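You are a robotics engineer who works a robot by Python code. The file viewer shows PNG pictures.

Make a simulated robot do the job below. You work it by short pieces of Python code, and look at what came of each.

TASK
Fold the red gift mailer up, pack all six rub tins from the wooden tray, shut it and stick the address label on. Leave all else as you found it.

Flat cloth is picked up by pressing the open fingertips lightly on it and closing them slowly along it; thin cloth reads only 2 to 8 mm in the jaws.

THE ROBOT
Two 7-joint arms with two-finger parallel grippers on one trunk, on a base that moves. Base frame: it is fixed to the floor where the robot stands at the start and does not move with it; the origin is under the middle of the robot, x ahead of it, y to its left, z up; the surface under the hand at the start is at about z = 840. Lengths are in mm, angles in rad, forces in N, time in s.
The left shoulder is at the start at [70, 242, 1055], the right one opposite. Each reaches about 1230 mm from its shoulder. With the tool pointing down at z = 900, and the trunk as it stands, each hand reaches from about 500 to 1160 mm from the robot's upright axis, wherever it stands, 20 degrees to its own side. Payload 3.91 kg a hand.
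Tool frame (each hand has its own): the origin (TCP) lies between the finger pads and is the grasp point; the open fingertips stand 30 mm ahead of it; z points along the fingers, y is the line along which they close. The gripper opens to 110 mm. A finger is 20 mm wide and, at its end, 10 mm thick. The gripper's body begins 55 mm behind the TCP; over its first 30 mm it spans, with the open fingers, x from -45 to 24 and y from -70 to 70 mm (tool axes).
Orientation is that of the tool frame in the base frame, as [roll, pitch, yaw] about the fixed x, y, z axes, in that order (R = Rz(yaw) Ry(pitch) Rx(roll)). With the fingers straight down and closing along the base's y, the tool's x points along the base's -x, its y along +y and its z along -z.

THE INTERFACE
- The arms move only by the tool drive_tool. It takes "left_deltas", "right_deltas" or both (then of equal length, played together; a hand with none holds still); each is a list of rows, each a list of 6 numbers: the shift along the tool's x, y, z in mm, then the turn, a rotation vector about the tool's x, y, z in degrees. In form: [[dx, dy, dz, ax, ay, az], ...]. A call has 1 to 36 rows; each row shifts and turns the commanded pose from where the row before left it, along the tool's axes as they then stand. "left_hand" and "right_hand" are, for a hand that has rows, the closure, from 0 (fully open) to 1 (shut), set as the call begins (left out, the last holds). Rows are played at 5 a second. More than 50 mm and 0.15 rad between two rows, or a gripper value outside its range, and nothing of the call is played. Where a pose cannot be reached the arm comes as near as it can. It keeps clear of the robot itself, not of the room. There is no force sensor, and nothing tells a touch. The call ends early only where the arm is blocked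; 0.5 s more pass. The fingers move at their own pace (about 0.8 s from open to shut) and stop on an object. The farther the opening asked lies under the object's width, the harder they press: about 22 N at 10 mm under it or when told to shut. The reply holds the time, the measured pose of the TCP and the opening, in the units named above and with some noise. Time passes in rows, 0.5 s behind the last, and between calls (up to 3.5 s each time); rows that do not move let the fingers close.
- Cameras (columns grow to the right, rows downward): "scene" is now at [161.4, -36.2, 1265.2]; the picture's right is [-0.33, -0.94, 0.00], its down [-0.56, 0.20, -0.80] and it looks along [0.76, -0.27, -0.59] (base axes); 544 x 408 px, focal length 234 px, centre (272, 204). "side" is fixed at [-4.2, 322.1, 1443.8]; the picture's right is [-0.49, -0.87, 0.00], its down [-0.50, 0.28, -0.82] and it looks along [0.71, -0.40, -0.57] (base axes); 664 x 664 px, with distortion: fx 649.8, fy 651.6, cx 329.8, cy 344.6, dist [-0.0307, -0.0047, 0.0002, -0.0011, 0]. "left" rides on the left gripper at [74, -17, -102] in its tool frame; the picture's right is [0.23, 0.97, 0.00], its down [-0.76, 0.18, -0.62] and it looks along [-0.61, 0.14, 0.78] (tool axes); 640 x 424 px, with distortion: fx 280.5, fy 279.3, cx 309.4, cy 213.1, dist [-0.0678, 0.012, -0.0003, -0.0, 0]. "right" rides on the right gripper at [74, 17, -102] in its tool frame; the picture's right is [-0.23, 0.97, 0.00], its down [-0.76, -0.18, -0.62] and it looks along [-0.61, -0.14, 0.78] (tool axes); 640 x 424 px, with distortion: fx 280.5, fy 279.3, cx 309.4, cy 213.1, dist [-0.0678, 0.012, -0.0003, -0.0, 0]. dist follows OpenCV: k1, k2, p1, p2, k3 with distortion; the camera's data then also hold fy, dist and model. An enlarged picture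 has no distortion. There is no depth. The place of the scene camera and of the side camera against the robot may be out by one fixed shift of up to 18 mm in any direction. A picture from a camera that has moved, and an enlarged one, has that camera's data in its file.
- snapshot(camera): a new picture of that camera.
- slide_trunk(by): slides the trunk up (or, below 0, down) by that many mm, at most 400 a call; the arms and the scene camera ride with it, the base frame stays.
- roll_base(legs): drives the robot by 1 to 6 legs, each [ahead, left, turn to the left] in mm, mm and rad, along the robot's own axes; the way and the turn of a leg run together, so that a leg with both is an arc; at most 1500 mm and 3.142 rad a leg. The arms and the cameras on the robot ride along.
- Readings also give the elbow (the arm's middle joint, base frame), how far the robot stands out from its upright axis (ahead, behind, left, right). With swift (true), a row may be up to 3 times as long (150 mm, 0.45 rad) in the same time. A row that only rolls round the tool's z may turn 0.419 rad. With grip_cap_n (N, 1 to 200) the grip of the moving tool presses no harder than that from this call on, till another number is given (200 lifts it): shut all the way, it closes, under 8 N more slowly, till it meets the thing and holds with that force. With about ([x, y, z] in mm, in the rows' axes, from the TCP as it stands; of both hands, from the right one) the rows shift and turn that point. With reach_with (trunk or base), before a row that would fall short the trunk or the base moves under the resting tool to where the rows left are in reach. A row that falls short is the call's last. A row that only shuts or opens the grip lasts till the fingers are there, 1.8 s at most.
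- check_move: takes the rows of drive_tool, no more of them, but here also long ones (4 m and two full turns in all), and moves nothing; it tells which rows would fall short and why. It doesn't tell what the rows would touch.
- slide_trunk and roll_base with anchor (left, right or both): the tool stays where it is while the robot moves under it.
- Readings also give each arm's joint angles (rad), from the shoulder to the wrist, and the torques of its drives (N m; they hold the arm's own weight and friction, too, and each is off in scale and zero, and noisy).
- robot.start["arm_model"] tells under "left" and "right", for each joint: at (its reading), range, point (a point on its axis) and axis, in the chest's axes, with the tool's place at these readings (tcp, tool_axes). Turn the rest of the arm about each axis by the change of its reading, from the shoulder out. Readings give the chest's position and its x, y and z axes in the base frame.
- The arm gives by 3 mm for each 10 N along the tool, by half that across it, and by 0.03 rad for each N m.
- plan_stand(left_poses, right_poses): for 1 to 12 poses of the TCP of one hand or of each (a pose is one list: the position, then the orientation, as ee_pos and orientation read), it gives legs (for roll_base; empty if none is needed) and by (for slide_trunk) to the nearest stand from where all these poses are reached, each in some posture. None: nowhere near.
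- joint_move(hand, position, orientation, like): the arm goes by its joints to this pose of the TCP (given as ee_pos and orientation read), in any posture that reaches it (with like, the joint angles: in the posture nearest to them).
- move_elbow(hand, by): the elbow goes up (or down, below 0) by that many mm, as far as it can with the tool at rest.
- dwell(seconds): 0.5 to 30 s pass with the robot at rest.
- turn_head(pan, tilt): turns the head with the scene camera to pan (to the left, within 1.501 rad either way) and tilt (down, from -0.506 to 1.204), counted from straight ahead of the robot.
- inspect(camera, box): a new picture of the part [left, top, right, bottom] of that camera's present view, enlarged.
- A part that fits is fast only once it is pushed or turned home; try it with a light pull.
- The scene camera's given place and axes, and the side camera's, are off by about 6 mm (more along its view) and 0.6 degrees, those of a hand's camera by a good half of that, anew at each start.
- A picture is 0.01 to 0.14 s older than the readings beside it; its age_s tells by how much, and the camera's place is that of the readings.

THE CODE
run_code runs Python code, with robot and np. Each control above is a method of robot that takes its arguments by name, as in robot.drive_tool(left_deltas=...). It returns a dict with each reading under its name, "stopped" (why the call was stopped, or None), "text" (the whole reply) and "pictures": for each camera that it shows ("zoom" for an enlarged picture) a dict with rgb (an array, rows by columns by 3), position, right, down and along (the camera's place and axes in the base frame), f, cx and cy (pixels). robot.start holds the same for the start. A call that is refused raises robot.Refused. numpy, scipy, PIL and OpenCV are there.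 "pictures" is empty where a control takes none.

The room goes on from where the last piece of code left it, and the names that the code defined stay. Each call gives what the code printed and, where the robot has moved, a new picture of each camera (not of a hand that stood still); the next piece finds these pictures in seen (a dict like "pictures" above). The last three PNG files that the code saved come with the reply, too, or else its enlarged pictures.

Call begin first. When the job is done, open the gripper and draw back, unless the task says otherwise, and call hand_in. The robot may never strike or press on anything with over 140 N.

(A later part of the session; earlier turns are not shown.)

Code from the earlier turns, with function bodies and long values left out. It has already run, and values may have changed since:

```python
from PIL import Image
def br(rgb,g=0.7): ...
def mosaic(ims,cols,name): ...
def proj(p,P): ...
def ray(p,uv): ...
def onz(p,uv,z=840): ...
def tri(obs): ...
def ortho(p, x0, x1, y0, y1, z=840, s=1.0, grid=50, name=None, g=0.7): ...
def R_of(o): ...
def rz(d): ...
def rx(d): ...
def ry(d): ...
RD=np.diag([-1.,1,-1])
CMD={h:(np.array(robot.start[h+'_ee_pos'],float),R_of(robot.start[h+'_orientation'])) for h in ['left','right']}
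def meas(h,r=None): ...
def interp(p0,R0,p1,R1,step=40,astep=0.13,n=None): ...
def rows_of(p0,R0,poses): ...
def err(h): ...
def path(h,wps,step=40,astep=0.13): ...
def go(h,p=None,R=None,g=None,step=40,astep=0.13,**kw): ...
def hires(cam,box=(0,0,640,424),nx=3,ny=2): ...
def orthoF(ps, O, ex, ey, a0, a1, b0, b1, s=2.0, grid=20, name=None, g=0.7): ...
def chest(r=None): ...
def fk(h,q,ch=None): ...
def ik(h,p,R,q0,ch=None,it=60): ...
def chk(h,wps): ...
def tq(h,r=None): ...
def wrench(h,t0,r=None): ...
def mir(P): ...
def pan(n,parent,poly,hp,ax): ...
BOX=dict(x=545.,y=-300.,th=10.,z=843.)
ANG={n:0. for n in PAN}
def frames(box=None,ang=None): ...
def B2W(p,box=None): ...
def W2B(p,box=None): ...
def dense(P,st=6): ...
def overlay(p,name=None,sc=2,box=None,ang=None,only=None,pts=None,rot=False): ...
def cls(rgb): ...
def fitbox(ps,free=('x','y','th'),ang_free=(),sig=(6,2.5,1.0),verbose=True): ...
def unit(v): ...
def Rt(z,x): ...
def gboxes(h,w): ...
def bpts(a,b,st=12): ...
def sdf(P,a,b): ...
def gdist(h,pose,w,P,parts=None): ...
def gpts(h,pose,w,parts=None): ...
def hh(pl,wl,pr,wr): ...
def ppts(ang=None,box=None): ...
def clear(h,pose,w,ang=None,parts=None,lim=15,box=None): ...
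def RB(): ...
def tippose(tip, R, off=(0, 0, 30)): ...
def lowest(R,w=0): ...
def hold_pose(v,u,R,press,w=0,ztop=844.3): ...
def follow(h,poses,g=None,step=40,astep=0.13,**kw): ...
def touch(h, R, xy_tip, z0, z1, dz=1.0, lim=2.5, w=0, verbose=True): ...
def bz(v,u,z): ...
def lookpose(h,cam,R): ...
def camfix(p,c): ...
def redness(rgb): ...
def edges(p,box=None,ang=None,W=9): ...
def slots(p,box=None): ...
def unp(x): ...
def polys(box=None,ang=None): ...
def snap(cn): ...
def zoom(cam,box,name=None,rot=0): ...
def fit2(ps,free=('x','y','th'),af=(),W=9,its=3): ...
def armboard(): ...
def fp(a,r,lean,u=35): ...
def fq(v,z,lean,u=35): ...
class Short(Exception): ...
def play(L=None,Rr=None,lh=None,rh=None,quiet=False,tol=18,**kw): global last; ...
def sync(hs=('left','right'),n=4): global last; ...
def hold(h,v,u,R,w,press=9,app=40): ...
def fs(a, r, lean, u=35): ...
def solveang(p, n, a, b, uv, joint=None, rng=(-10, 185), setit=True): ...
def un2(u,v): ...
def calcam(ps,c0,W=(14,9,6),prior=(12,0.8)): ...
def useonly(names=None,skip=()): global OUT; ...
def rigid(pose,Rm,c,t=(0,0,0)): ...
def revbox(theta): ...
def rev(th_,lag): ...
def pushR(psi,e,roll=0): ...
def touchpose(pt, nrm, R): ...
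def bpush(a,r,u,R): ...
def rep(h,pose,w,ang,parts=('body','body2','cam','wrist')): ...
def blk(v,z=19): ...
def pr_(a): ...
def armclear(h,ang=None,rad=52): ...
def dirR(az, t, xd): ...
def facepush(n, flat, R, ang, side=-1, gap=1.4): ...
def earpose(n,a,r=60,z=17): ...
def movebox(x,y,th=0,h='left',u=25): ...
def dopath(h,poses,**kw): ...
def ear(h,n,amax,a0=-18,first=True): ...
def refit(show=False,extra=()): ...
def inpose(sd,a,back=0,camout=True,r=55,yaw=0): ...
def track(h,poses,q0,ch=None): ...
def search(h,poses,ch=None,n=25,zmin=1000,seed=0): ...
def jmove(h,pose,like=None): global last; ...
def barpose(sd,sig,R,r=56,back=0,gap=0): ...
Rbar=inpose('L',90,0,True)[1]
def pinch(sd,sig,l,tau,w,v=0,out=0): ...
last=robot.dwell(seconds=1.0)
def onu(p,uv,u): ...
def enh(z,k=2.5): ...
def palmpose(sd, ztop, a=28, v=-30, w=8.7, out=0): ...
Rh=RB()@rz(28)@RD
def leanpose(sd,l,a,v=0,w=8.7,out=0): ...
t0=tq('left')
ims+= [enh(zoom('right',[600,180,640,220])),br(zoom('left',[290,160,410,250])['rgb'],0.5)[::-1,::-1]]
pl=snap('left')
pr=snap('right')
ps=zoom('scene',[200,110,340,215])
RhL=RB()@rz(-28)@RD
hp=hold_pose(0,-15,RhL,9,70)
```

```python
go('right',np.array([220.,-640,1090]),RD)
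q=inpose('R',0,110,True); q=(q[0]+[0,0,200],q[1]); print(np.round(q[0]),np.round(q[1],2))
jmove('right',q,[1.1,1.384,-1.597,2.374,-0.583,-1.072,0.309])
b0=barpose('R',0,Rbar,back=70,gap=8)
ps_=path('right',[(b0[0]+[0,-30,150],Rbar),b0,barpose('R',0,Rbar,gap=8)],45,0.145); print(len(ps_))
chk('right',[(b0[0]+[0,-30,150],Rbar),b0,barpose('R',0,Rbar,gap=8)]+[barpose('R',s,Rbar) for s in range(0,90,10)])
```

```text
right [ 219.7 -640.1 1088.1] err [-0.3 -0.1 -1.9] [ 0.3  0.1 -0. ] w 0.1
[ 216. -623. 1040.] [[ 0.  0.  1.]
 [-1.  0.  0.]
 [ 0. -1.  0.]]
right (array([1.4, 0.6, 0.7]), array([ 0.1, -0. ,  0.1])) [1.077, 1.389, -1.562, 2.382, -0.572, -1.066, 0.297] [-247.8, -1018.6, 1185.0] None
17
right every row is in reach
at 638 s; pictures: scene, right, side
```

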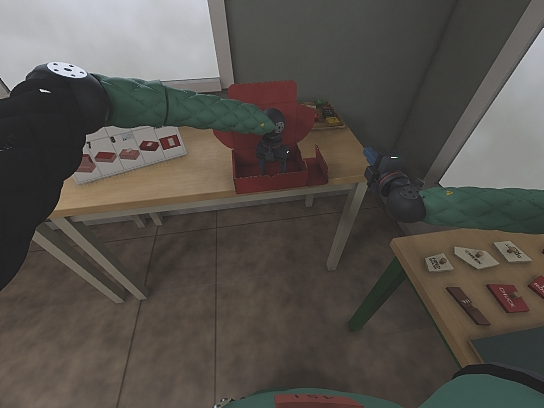

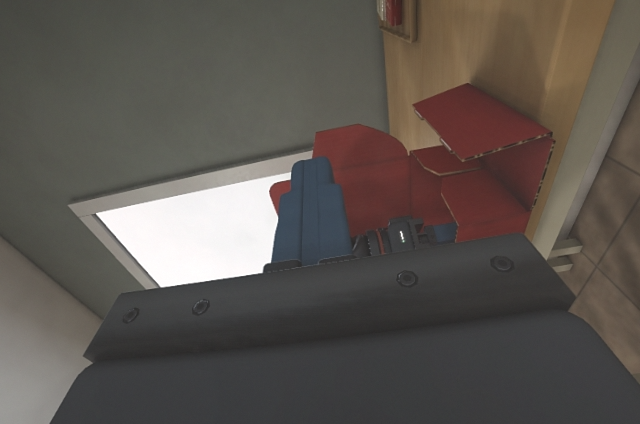

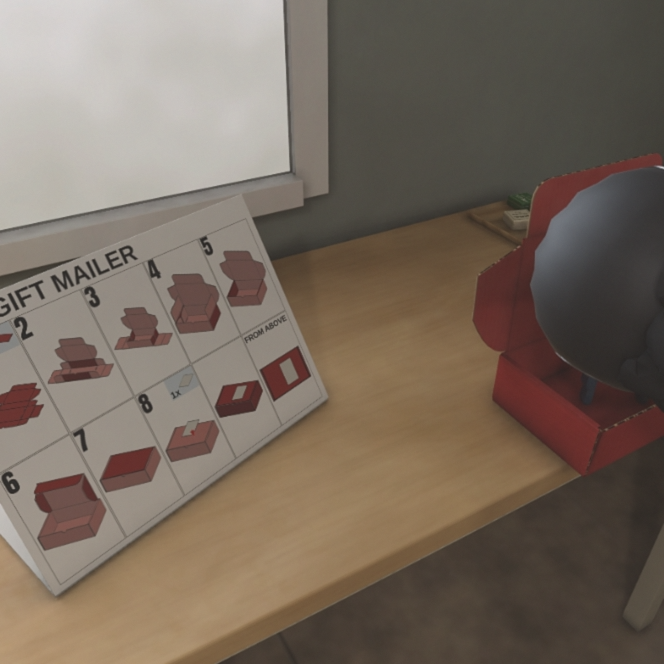

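```python
follow('right',[(b0[0]+[0,-30,150],Rbar),(b0[0]+[0,0,40],Rbar)])
print(last['right_elbow'],last['right_joint angles'])
P_,R_,J_,pts_=fk('right',last['right_joint angles'],chest(last)); print(np.round(pts_))
```

```text
right [ 250.3 -539.8  860.7] err [-1.2  0.1 -0.3] [0.3 0.3 0.1] w 0.1
[-114.6, -948.5, 1097.6] [1.063, 1.063, -1.841, 2.126, -0.785, -1.276, -1.11]
[[-368. -410. 1249.]
 [-368. -496. 1249.]
 [-299. -638. 1210.]
 [-115. -951. 1096.]
 [ -43. -832. 1009.]
 [  56. -540.  867.]
 [ 111. -539.  867.]]
at 642 s; pictures: scene, right, side
```

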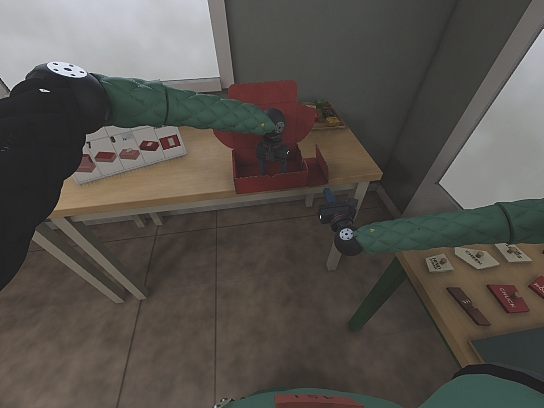

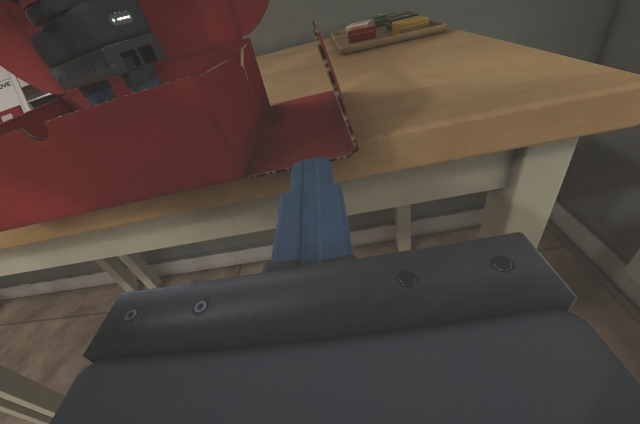

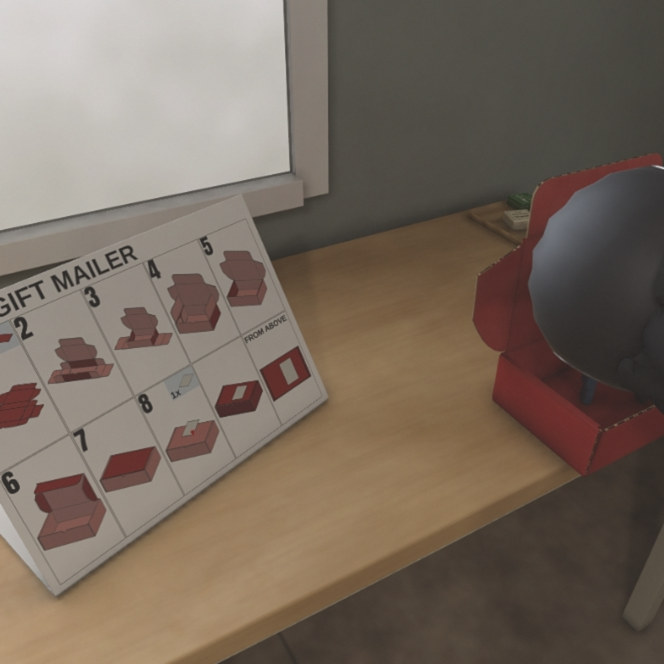

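```python
for u in (15,30,45):
    hp=hold_pose(0,u,RhL,0,70)
    print(u,[min(clear('left',hp,70,{'SR':s},lim=200)[k][0] for k in ('IR','TR')) for s in (50,60,70,80,90)])
follow('left',[hold_pose(0,-15,RhL,-8,70),hold_pose(0,30,RhL,-8,70)],step=15,quiet=True)
hold('left',0,30,RhL,70,press=10,app=8)
follow('right',[barpose('R',0,Rbar,back=35,gap=6),barpose('R',0,Rbar,gap=6)],step=15)
follow('right',[barpose('R',s,Rbar) for s in range(0,46,5)],step=8)
```

```text
15 [44.6, 26.9, 10.3, 6.2, 15.6]
30 [59.6, 41.9, 25.2, 11.9, 18.2]
45 [74.5, 56.8, 40.2, 25.8, 22.5]
left [ 414.2 -322.7  873.4] err [0.7 0.3 9.1] [-0.  -0.1  0.1] w 69.8
hold force [-0.5  1.4 21.4]
right [ 322.3 -541.3  823.5] err [ 0.8 -1.4  0.5] [0.3 0.2 0.2] w 0.1
right [ 321.7 -536.8  870.5] err [ 0.2 -1.7  0.8] [0.1 0.2 0.3] w 0.1
at 649 s; pictures: scene, right, left, side
```

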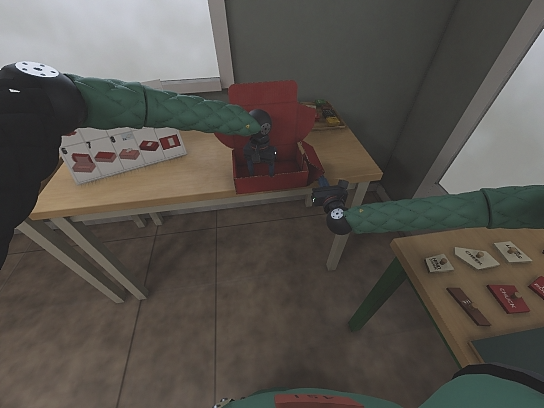

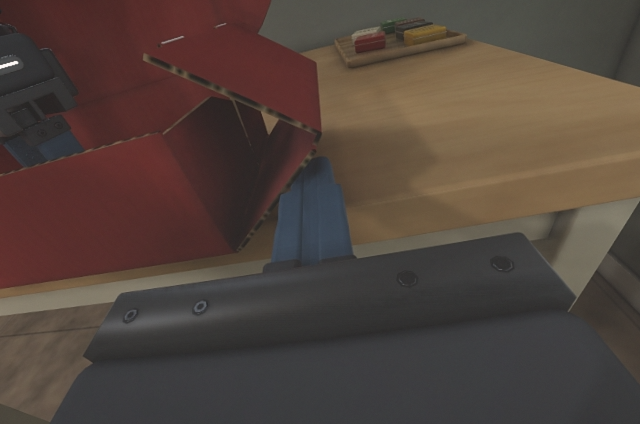

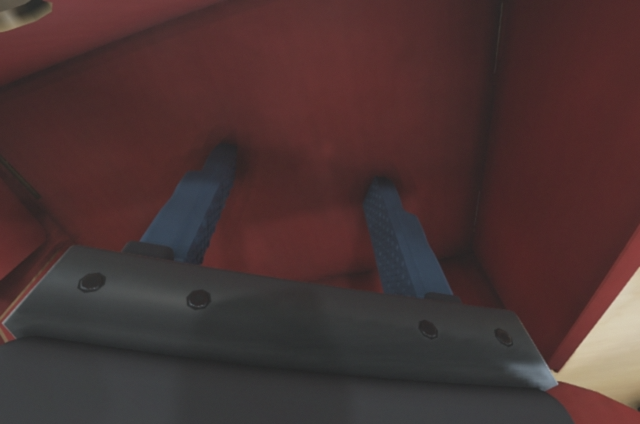

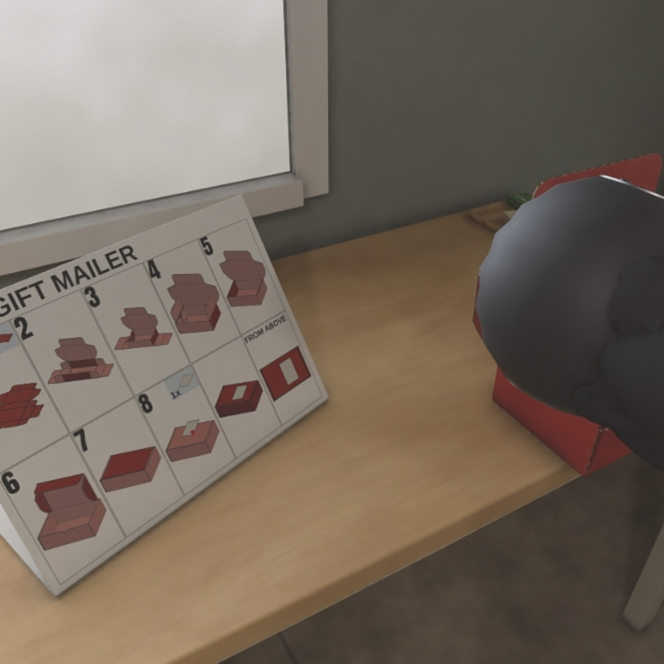

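```python
follow('right',[barpose('R',s,Rbar) for s in list(range(50,86,5))+[89]],step=6)
p1=snap('right')
follow('right',[barpose('R',s,Rbar) for s in range(80,34,-9)]+[barpose('R',35,Rbar,back=70)],step=12)
p2=snap('right')
ANG['SR']=50
mosaic([overlay(p1,sc=1,ang={'SR':89}),overlay(p2,sc=1)],2,'a.png')
```

```text
right [ 321.8 -497.7  898.2] err [0.3 0.  0.7] [0.1 0.1 0.2] w 0.1
right [ 252.1 -539.6  860. ] err [ 0.6 -0.5 -0.6] [0.2 0.  0.2] w 0.1
at 654 s; pictures: scene, right, side, a.png
```

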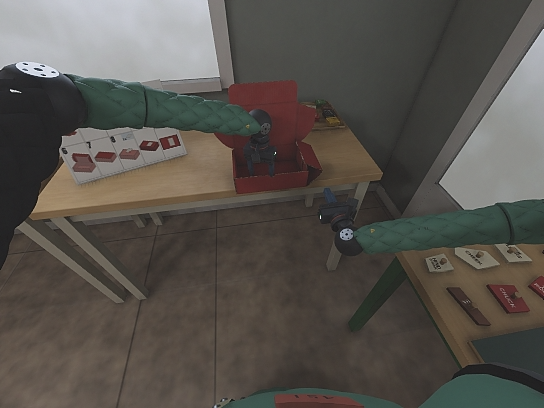

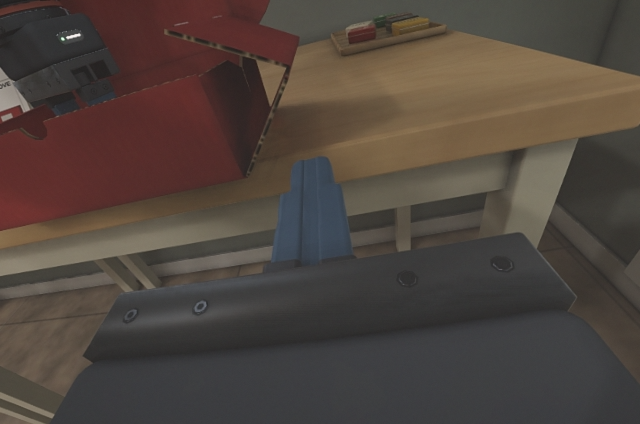

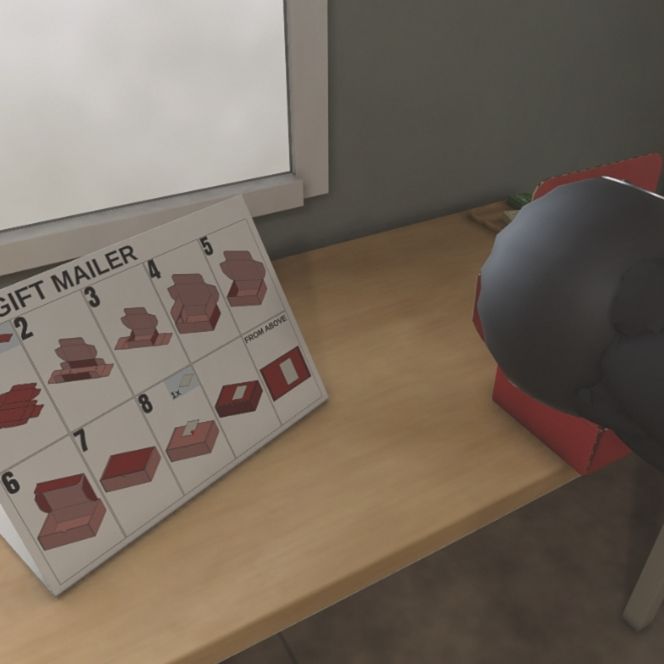

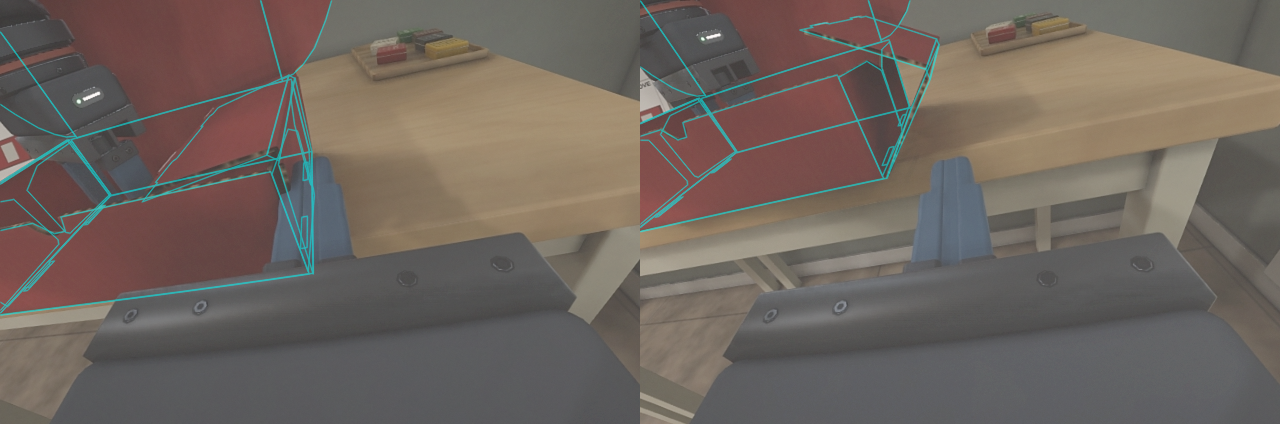

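```python
follow('right',[(b0[0]+[0,-30,150],Rbar),q])
jmove('right',(np.array([220.,-640,1090]),RD),[1.618,1.269,-1.588,2.142,-1.552,1.583,-2.271])
follow('left',[hold_pose(0,30,RhL,-8,70),hold_pose(-2,66,RhL,-8,70)],step=15,quiet=True)
hold('left',-2,66,RhL,70,press=9,app=8)
s0=pinch('R',48,66,57,60,out=3)
sb=(s0[0]-s0[1][:,2]*70,s0[1])
print(np.round(s0[0]),np.round(s0[1][:,2],2),clear('right',s0,60,lim=20),round(gpts('right',s0,60)[:,2].min()))
for b in (15,30,50,70): print(b,clear('right',(s0[0]-s0[1][:,2]*b,s0[1]),60,lim=12))
seq=[pinch('R',s,63,105-s,60) for s in range(50,91,5)]
for s,pz in zip(range(50,91,5),seq): print(s,clear('right',pz,60,{'SR':s},lim=6),hh(CMD['left'],70,pz,60))
chk('right',[(sb[0]+[0,0,80],sb[1]),sb,s0]+seq+[pinch('R',90,43,0,54)])
```

```text
right [ 216.  -623.5 1040.2] err [ 0.5 -0.7 -0.2] [ 0.1 -0.   0.2] w 0.1
right (array([ 0.6, -1.8,  0.7]), array([0.2, 0.2, 0.1])) [1.588, 1.22, -1.52, 2.065, -1.536, 1.623, -2.297] [-150.5, -986.0, 1255.7] None
left [ 411.5 -287.6  873.4] err [ 0.  -0.6  8.1] [ 0.  -0.1  0.1] w 69.7
hold force [-2.6  2.  18.2]
[ 414. -540.  929.] [ 0.    0.84 -0.54] {'SR': (7.5, 'f-'), 'TR': (9.9, 'f-'), 'IR': (9.6, 'f+')} 880
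15 {'SR': (11.3, 'f-'), 'TR': (11.3, 'f-')}
30 {}
50 {}
70 {}
50 {'SR': (1.9, 'f-'), 'TR': (5.1, 'f-')} (112.3, 'body2')
55 {'SR': (1.9, 'f-'), 'TR': (5.1, 'f-')} (103.2, 'body2')
60 {'SR': (1.9, 'f-'), 'TR': (5.1, 'f-')} (94.2, 'body2')
65 {'SR': (1.9, 'f-'), 'TR': (5.1, 'f-')} (85.4, 'body2')
70 {'SR': (1.9, 'f-'), 'TR': (5.1, 'f-')} (77.0, 'body2')
75 {'SR': (1.9, 'f-'), 'TR': (5.1, 'f-')} (69.1, 'body2')
80 {'SR': (1.9, 'f-'), 'TR': (5.1, 'f-')} (61.3, 'body')
85 {'eFR': (4.0, 'f-'), 'SR': (1.9, 'f-'), 'TR': (5.1, 'f-')} (53.3, 'body2')
90 {'eFR': (0.9, 'f-'), 'eBR': (1.4, 'f-'), 'SR': (1.9, 'f-'), 'TR': (5.1, 'f-')} (37.1, 'body2')
right every row is in reach
at 666 s; pictures: scene, right, left, side
```

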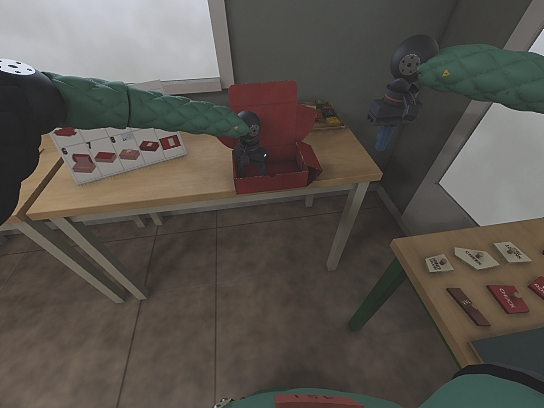

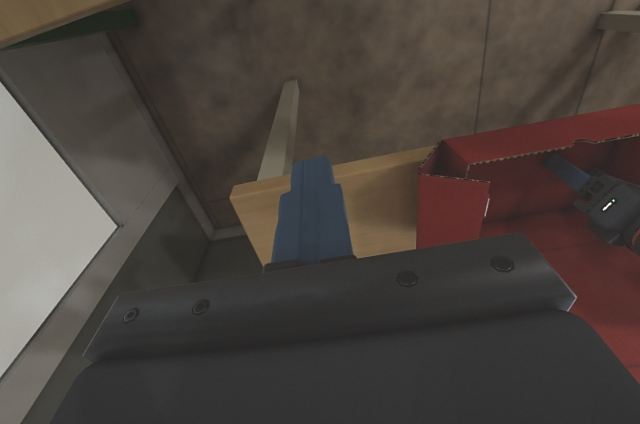

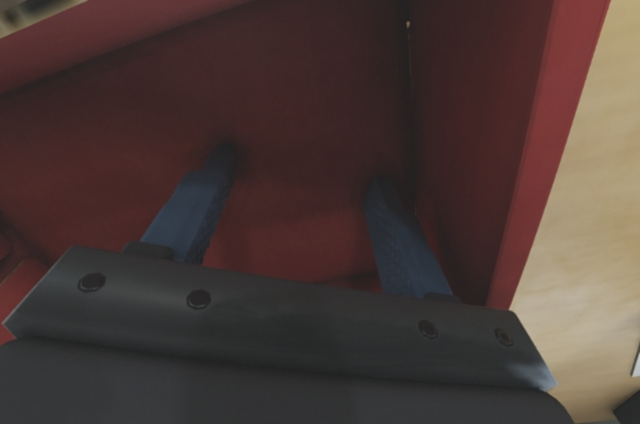

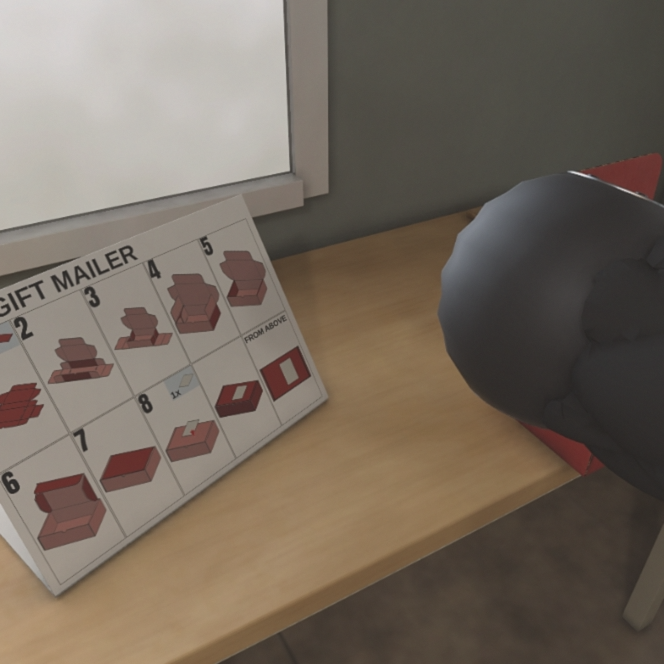

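```python
follow('right',[(sb[0]+[-100,0,90],sb[1]),(sb[0]+[0,0,30],sb[1]),sb],g=1-60/110,quiet=True)
follow('right',[s0],step=15)
p1=snap('right')
follow('right',seq,step=8)
p2=snap('right')
mosaic([overlay(p1,sc=1,rot=True),overlay(p2,sc=1,ang={'SR':90},rot=True)],2,'a.png')
print(hh(CMD['left'],70,pinch('R',90,50,0,60),60),hh(CMD['left'],70,pinch('R',90,43,0,54),54))
```

```text
right [ 412.7 -540.9  929.1] err [-0.8 -0.8 -0.3] [0.  0.1 0.1] w 59.2
right [ 413.4 -465.1  941.9] err [-0.1 -1.1  0.4] [ 0.2  0.2 -0.3] w 59.9
(10.6, 'body2') (13.2, 'body2')
at 674 s; pictures: scene, right, side, a.png
```

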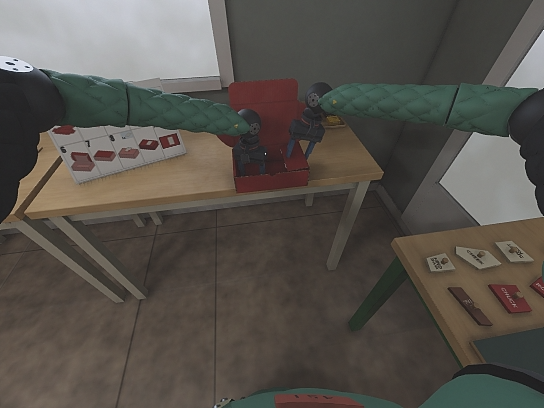

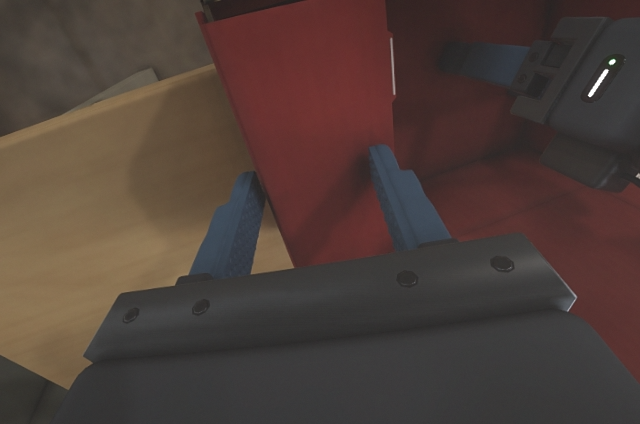

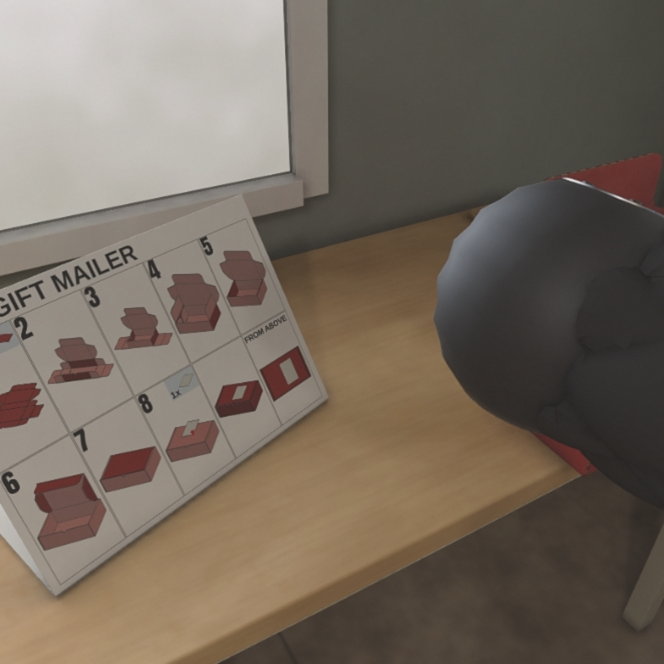

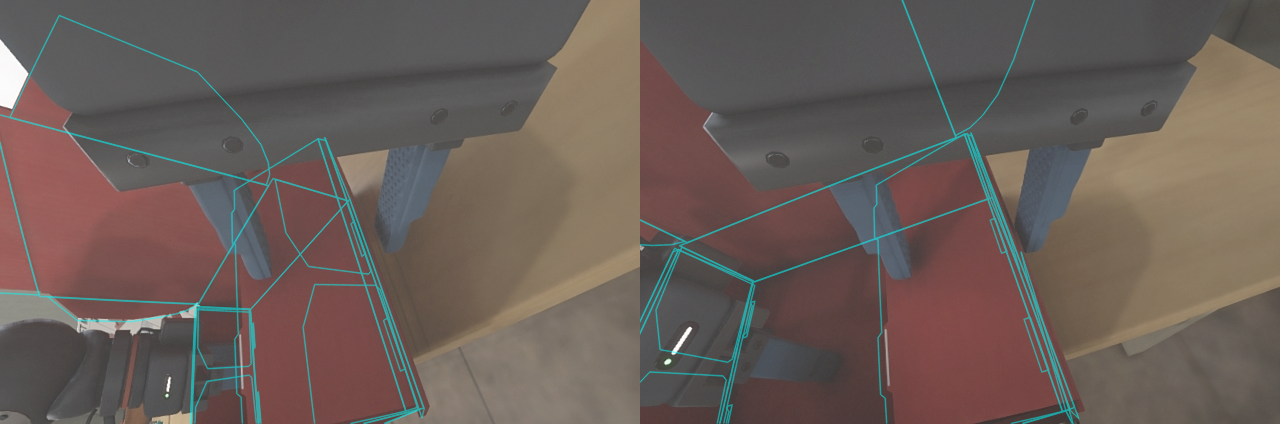

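```python
follow('right',[pinch('R',90,56,10,60),pinch('R',90,49,6,59)],step=5)
for l,ta,w_ in [(43,4,54),(35,2,46),(29,0,39),(25,0,32),(22,0,25),(19,0,18)]:
    play(Rr=[pinch('R',90,l,ta,w_+2)]*2,rh=1-w_/110)
ims=[br(snap('right')['rgb'])]
play(Rr=[leanpose('R',17,0,0,13,-0.5)]*3,rh=1-13/110,grip_cap_n=15)
follow('right',[leanpose('R',16,27,3,13,-0.5)],step=3,astep=0.05)
play(Rr=[leanpose('R',16,27,3,8.7,-0.5)]*6,rh=1.0,grip_cap_n=10)
t0=tq('right')
pl=snap('left'); uv=proj(pl,B2W([-44,-124,1])); print(uv)
ims+=[br(snap('right')['rgb']),enh(zoom('left',[max(0,uv[0]-35),uv[1]-35,max(0,uv[0]-35)+70,uv[1]+35])),br(zoom('right',[200,190,310,270])['rgb'],0.5)[::-1,::-1]]
mosaic(ims,2,'a.png')
```

```text
right [ 412.9 -459.   923.9] err [-0.6  0.   0.2] [-0.  -0.2 -0. ] w 59.9
right [ 414.  -461.6  918.3] err [ 0.5 -2.2  1.7] [ 0.1  0.3 -0.2] w 54.7
right [ 413.2 -463.4  907.9] err [-0.3 -1.1  0.3] [-0.3  0.2 -0.2] w 49.7
right [ 413.5 -465.1  902.3] err [ 0.  -0.4  1.5] [ 0.1 -0.1 -0.2] w 40.8
right [ 415.4 -469.   900.1] err [ 1.9 -0.8  3.4] [ 0.  -0.  -0.3] w 33.6
right [ 414.3 -472.8  895. ] err [ 0.8 -1.1  1.2] [-0.1 -0.1 -0.1] w 26.5
right [ 412.9 -475.6  895.5] err [-0.6 -0.4  4.8] [-0.1 -0.2 -0.1] w 21.4
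right [ 413.4 -478.1  890.2] err [-0.1  0.1  1.5] [ 0.4 -0.2  0.1] w 16.0
right [ 402.4 -478.7  885.3] err [-0.5 -0.4  0.8] [ 0.1 -0.   0.1] w 14.5
right [ 402.9 -480.7  884.6] err [ 0.  -0.3  0.1] [ 0.2  0.  -0.1] w 9.7
[-26.18173342 188.92043855]
at 685 s; pictures: scene, right, side, a.png
```

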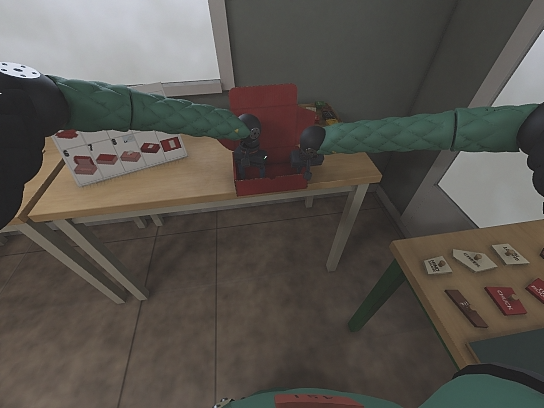

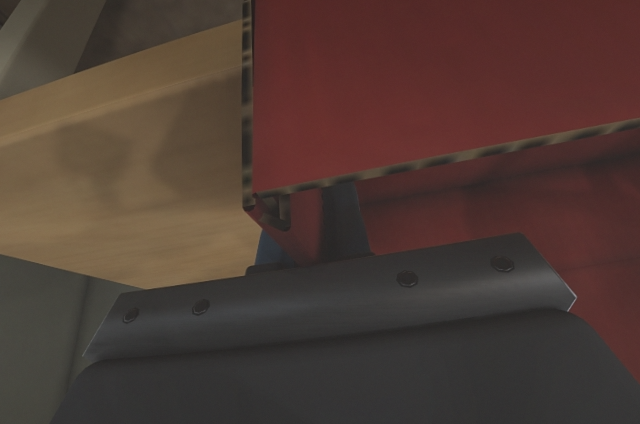

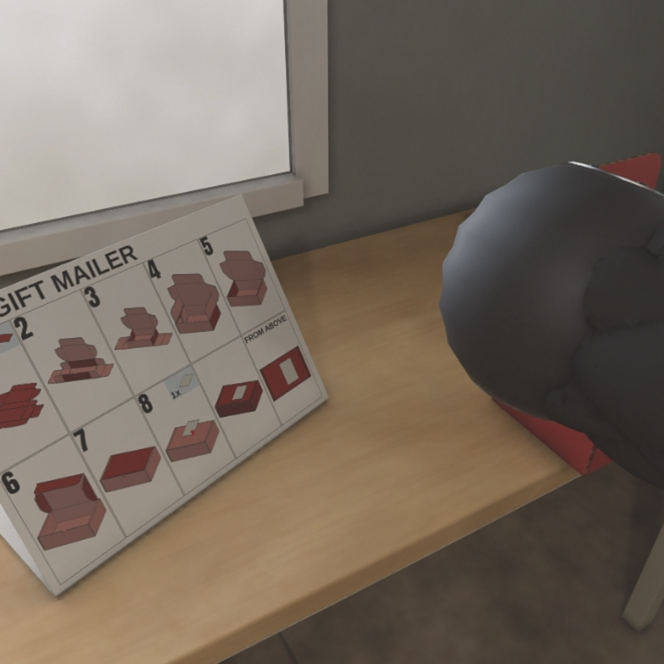

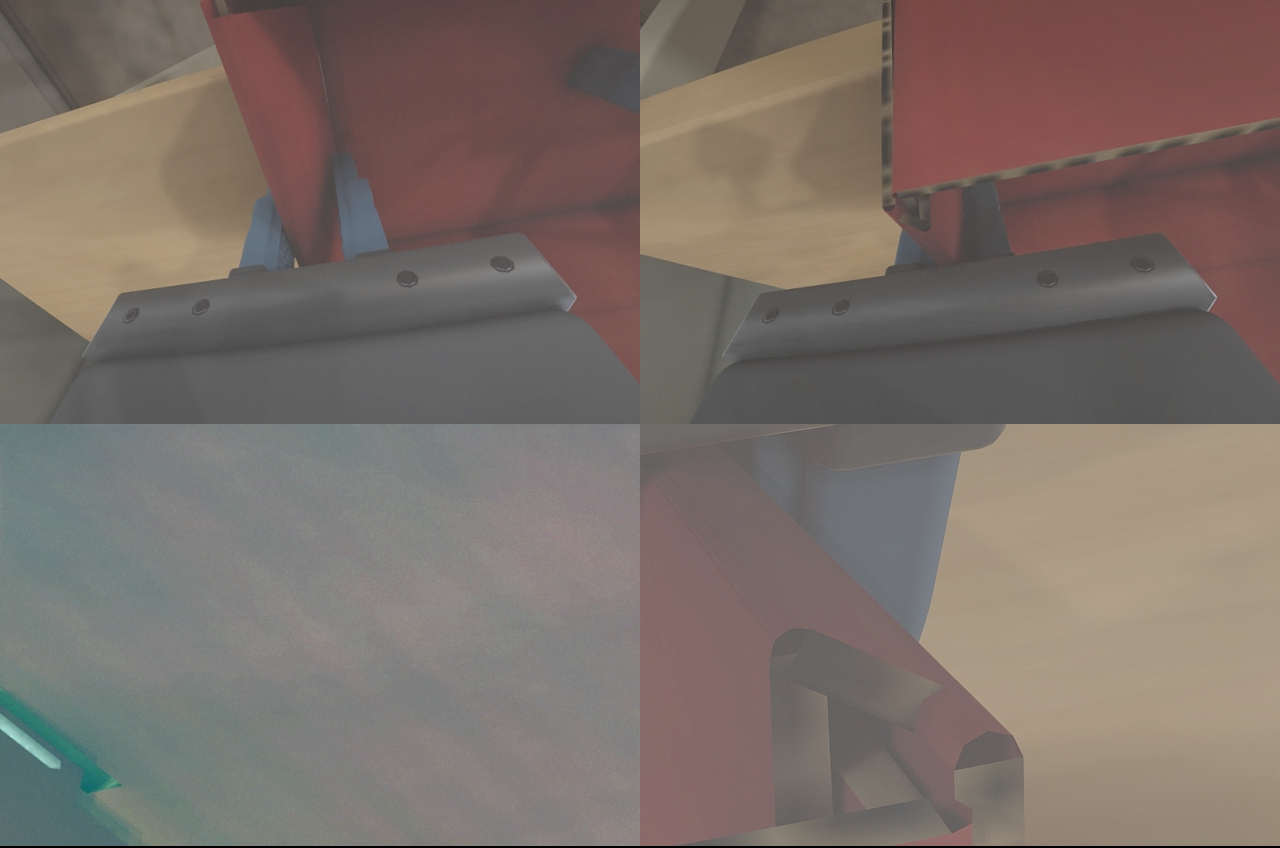

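```python
play(Rr=[CMD['right']]*4,rh=1.0,grip_cap_n=22)
play(Rr=[CMD['right']]*4,rh=1.0,grip_cap_n=10)
t0=tq('right'); ims=[]
for l in (4,-3,-7,-10):
    follow('right',[leanpose('R',l,27+(8-l)*0.2,3,8.7,-0.5)],step=2,tol=30); F=wrench('right',t0); print(l,F)
    ims+= [enh(zoom('left',[0,190,50,240])),br(zoom('right',[200,185,320,275])['rgb'],0.5)[::-1,::-1]]
    if F[2]>46: break
mosaic(ims[-6:],2,'a.png')
```

```text
right [ 402.9 -481.   884.4] err [ 0.  -0.6 -0.1] [-0.1  0.1 -0.3] w 8.3
right [ 402.9 -481.   884.4] err [ 0.  -0.6 -0.1] [-0.1  0.1 -0.3] w 8.6
right [ 403.  -480.   883.3] err [ 0.5  0.4 11. ] [-0.1  0.4 -0.2] w 9.0
4 [-2.3 -3.1 25. ]
right [ 402.3 -481.1  880. ] err [ 0.4 -0.7 15.1] [-0.4  1.9 -0.1] w 9.4
-3 [-3.4 -3.  34.7]
right [ 403.6 -481.2  878.5] err [ 2.1 -0.8 17.8] [-0.2  2.5 -0.2] w 9.4
-7 [-5.1 -4.2 43.2]
right [ 403.5 -481.2  878.4] err [ 2.3 -0.8 20.8] [-0.2  3.1 -0.1] w 9.4
-10 [-4.8 -7.5 50. ]
at 691 s; pictures: scene, right, side, a.png
```

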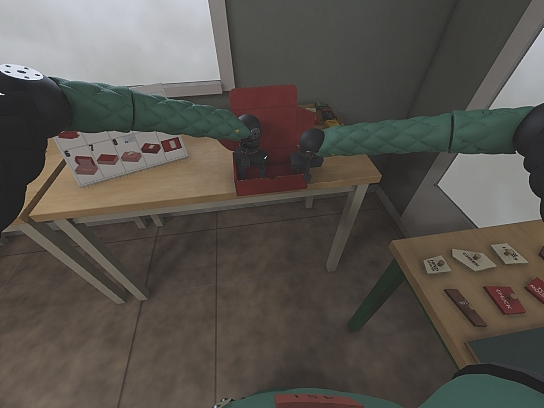

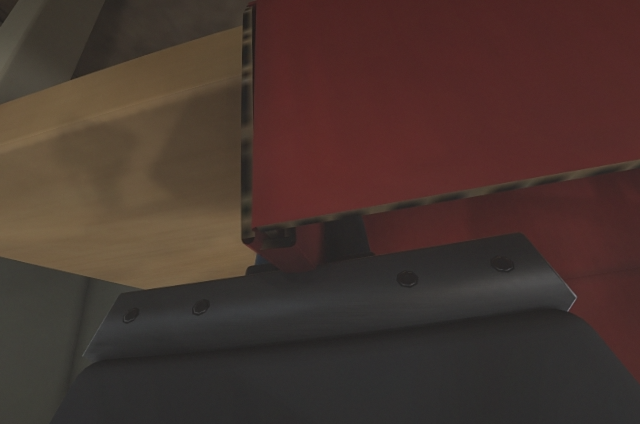

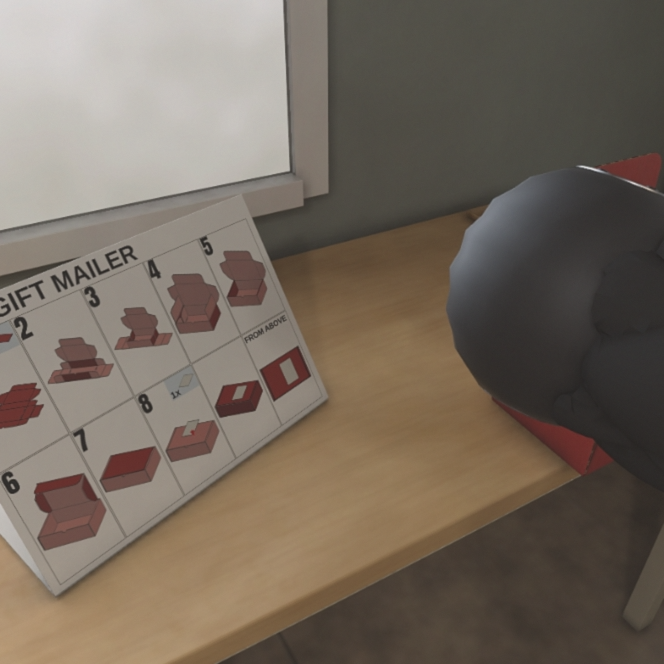

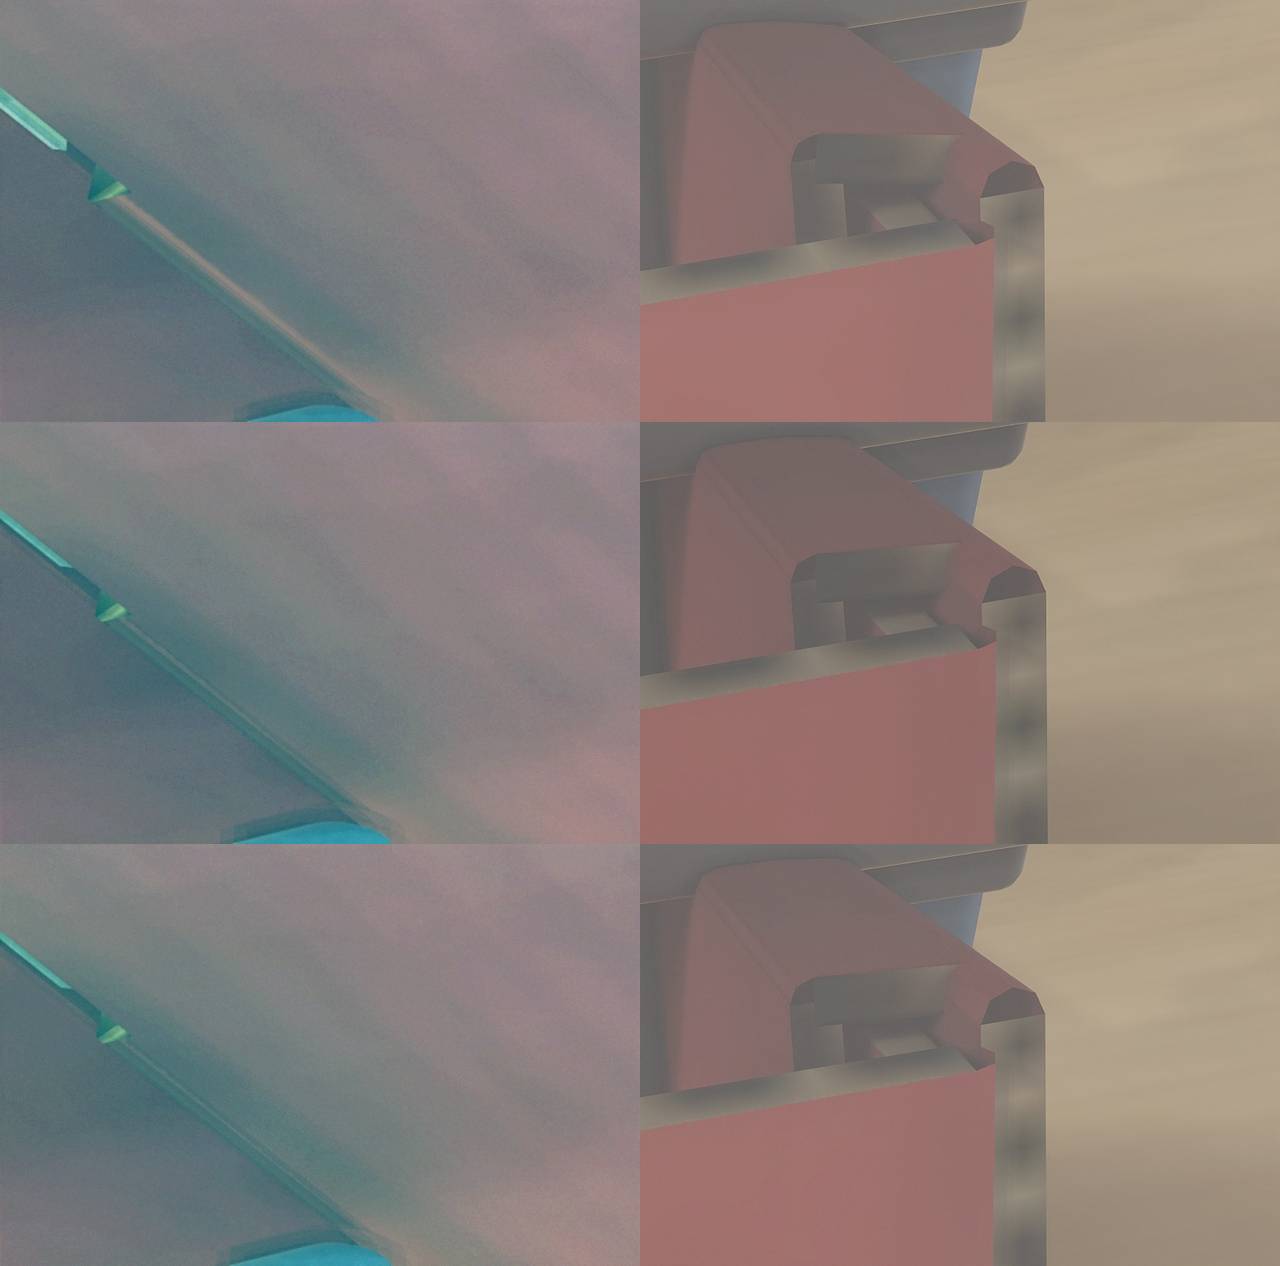

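```python
ims=[]
play(Rr=[CMD['right']]*3,rh=1-22/110,tol=30); print(wrench('right',t0))
ims+= [enh(zoom('left',[0,190,50,240])),br(zoom('right',[200,185,320,275])['rgb'],0.5)[::-1,::-1]]
mosaic(ims,2,'a.png')
```

```text
right [ 402.3 -480.5  878.7] err [ 1.1 -0.1 21.1] [0.8 3.7 0.1] w 22.2
[-5.5 -5.6 48.7]
at 692 s; pictures: scene, right, side, a.png
```

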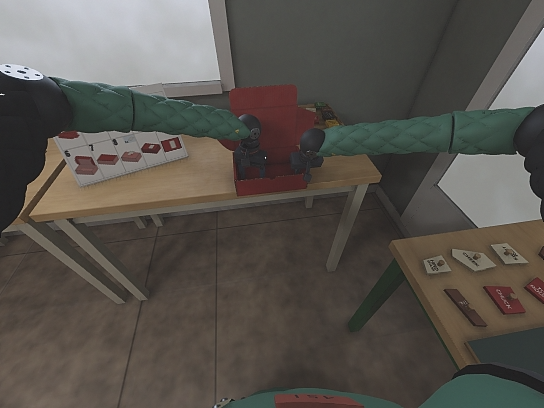

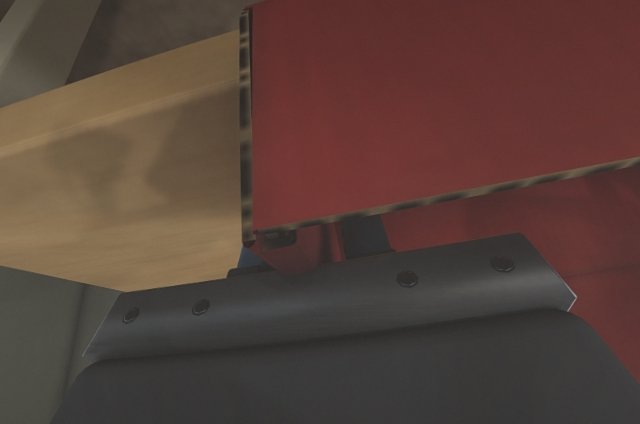

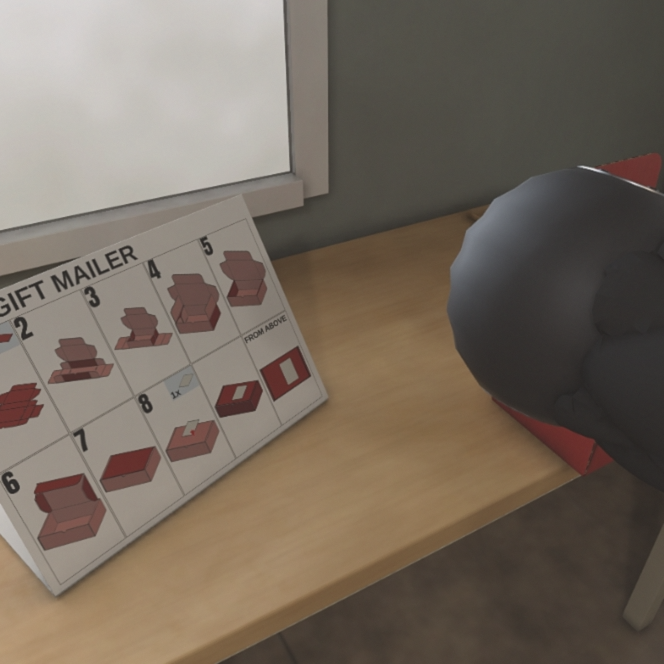

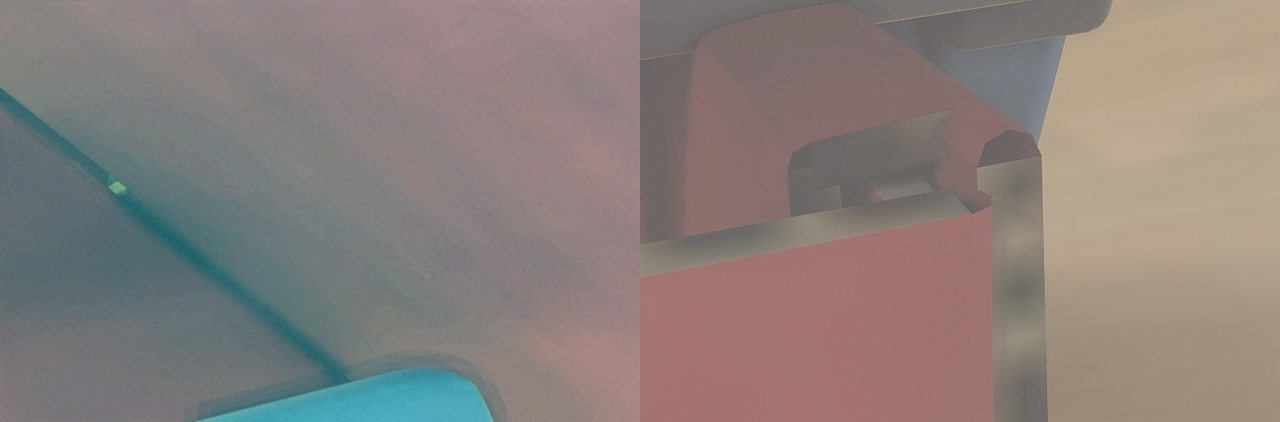

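```python
follow('right',[leanpose('R',20,27,3,8.7,-0.5)],step=3,tol=30)
play(rh=1-40/110,grip_cap_n=200)
ims=[enh(zoom('left',[0,190,50,240])),br(zoom('right',[200,150,320,240])['rgb'],0.5)[::-1,::-1]]
ANG.update(SR=90,TR=90,IR=90,eFR=90,eBR=90,eBL=90)
follow('right',[leanpose('R',110,27,-10,8.7,0),leanpose('R',150,0,-30,8.7,0)],step=25)
follow('left',[hold_pose(-2,66,RhL,-100,70),hold_pose(-30,66,RB()@RD,-150,70)],step=20,g=0.0)
pl=snap('left'); pr=snap('right'); ps=zoom('scene',[200,110,340,215])
ims+=[overlay(pl,sc=1,rot=True),overlay(pr,sc=1,rot=True)]
mosaic(ims,2,'a.png'); Image.fromarray(br(ps['rgb'])).resize((1088,816)).save('b.png')
```

```text
right [ 403.5 -480.4  888.8] err [0.6 0.  0.3] [-0.1  0.2  0.1] w 22.2
right [ 403.6 -480.1  888.8] err [0.7 0.3 0.3] [-0.1  0.2 -0. ] w 40.4
right [ 385.3 -480.2 1021.1] err [ 1.8  0.7 -0.6] [ 0.1 -0.1 -0. ] w 40.4
left [ 383.8 -290.2 1024. ] err [ 0.3 -3.2 -0.3] [ 0.2 -0.1 -0. ] w 109.5
at 700 s; pictures: scene, right, left, side, a.png, b.png
```

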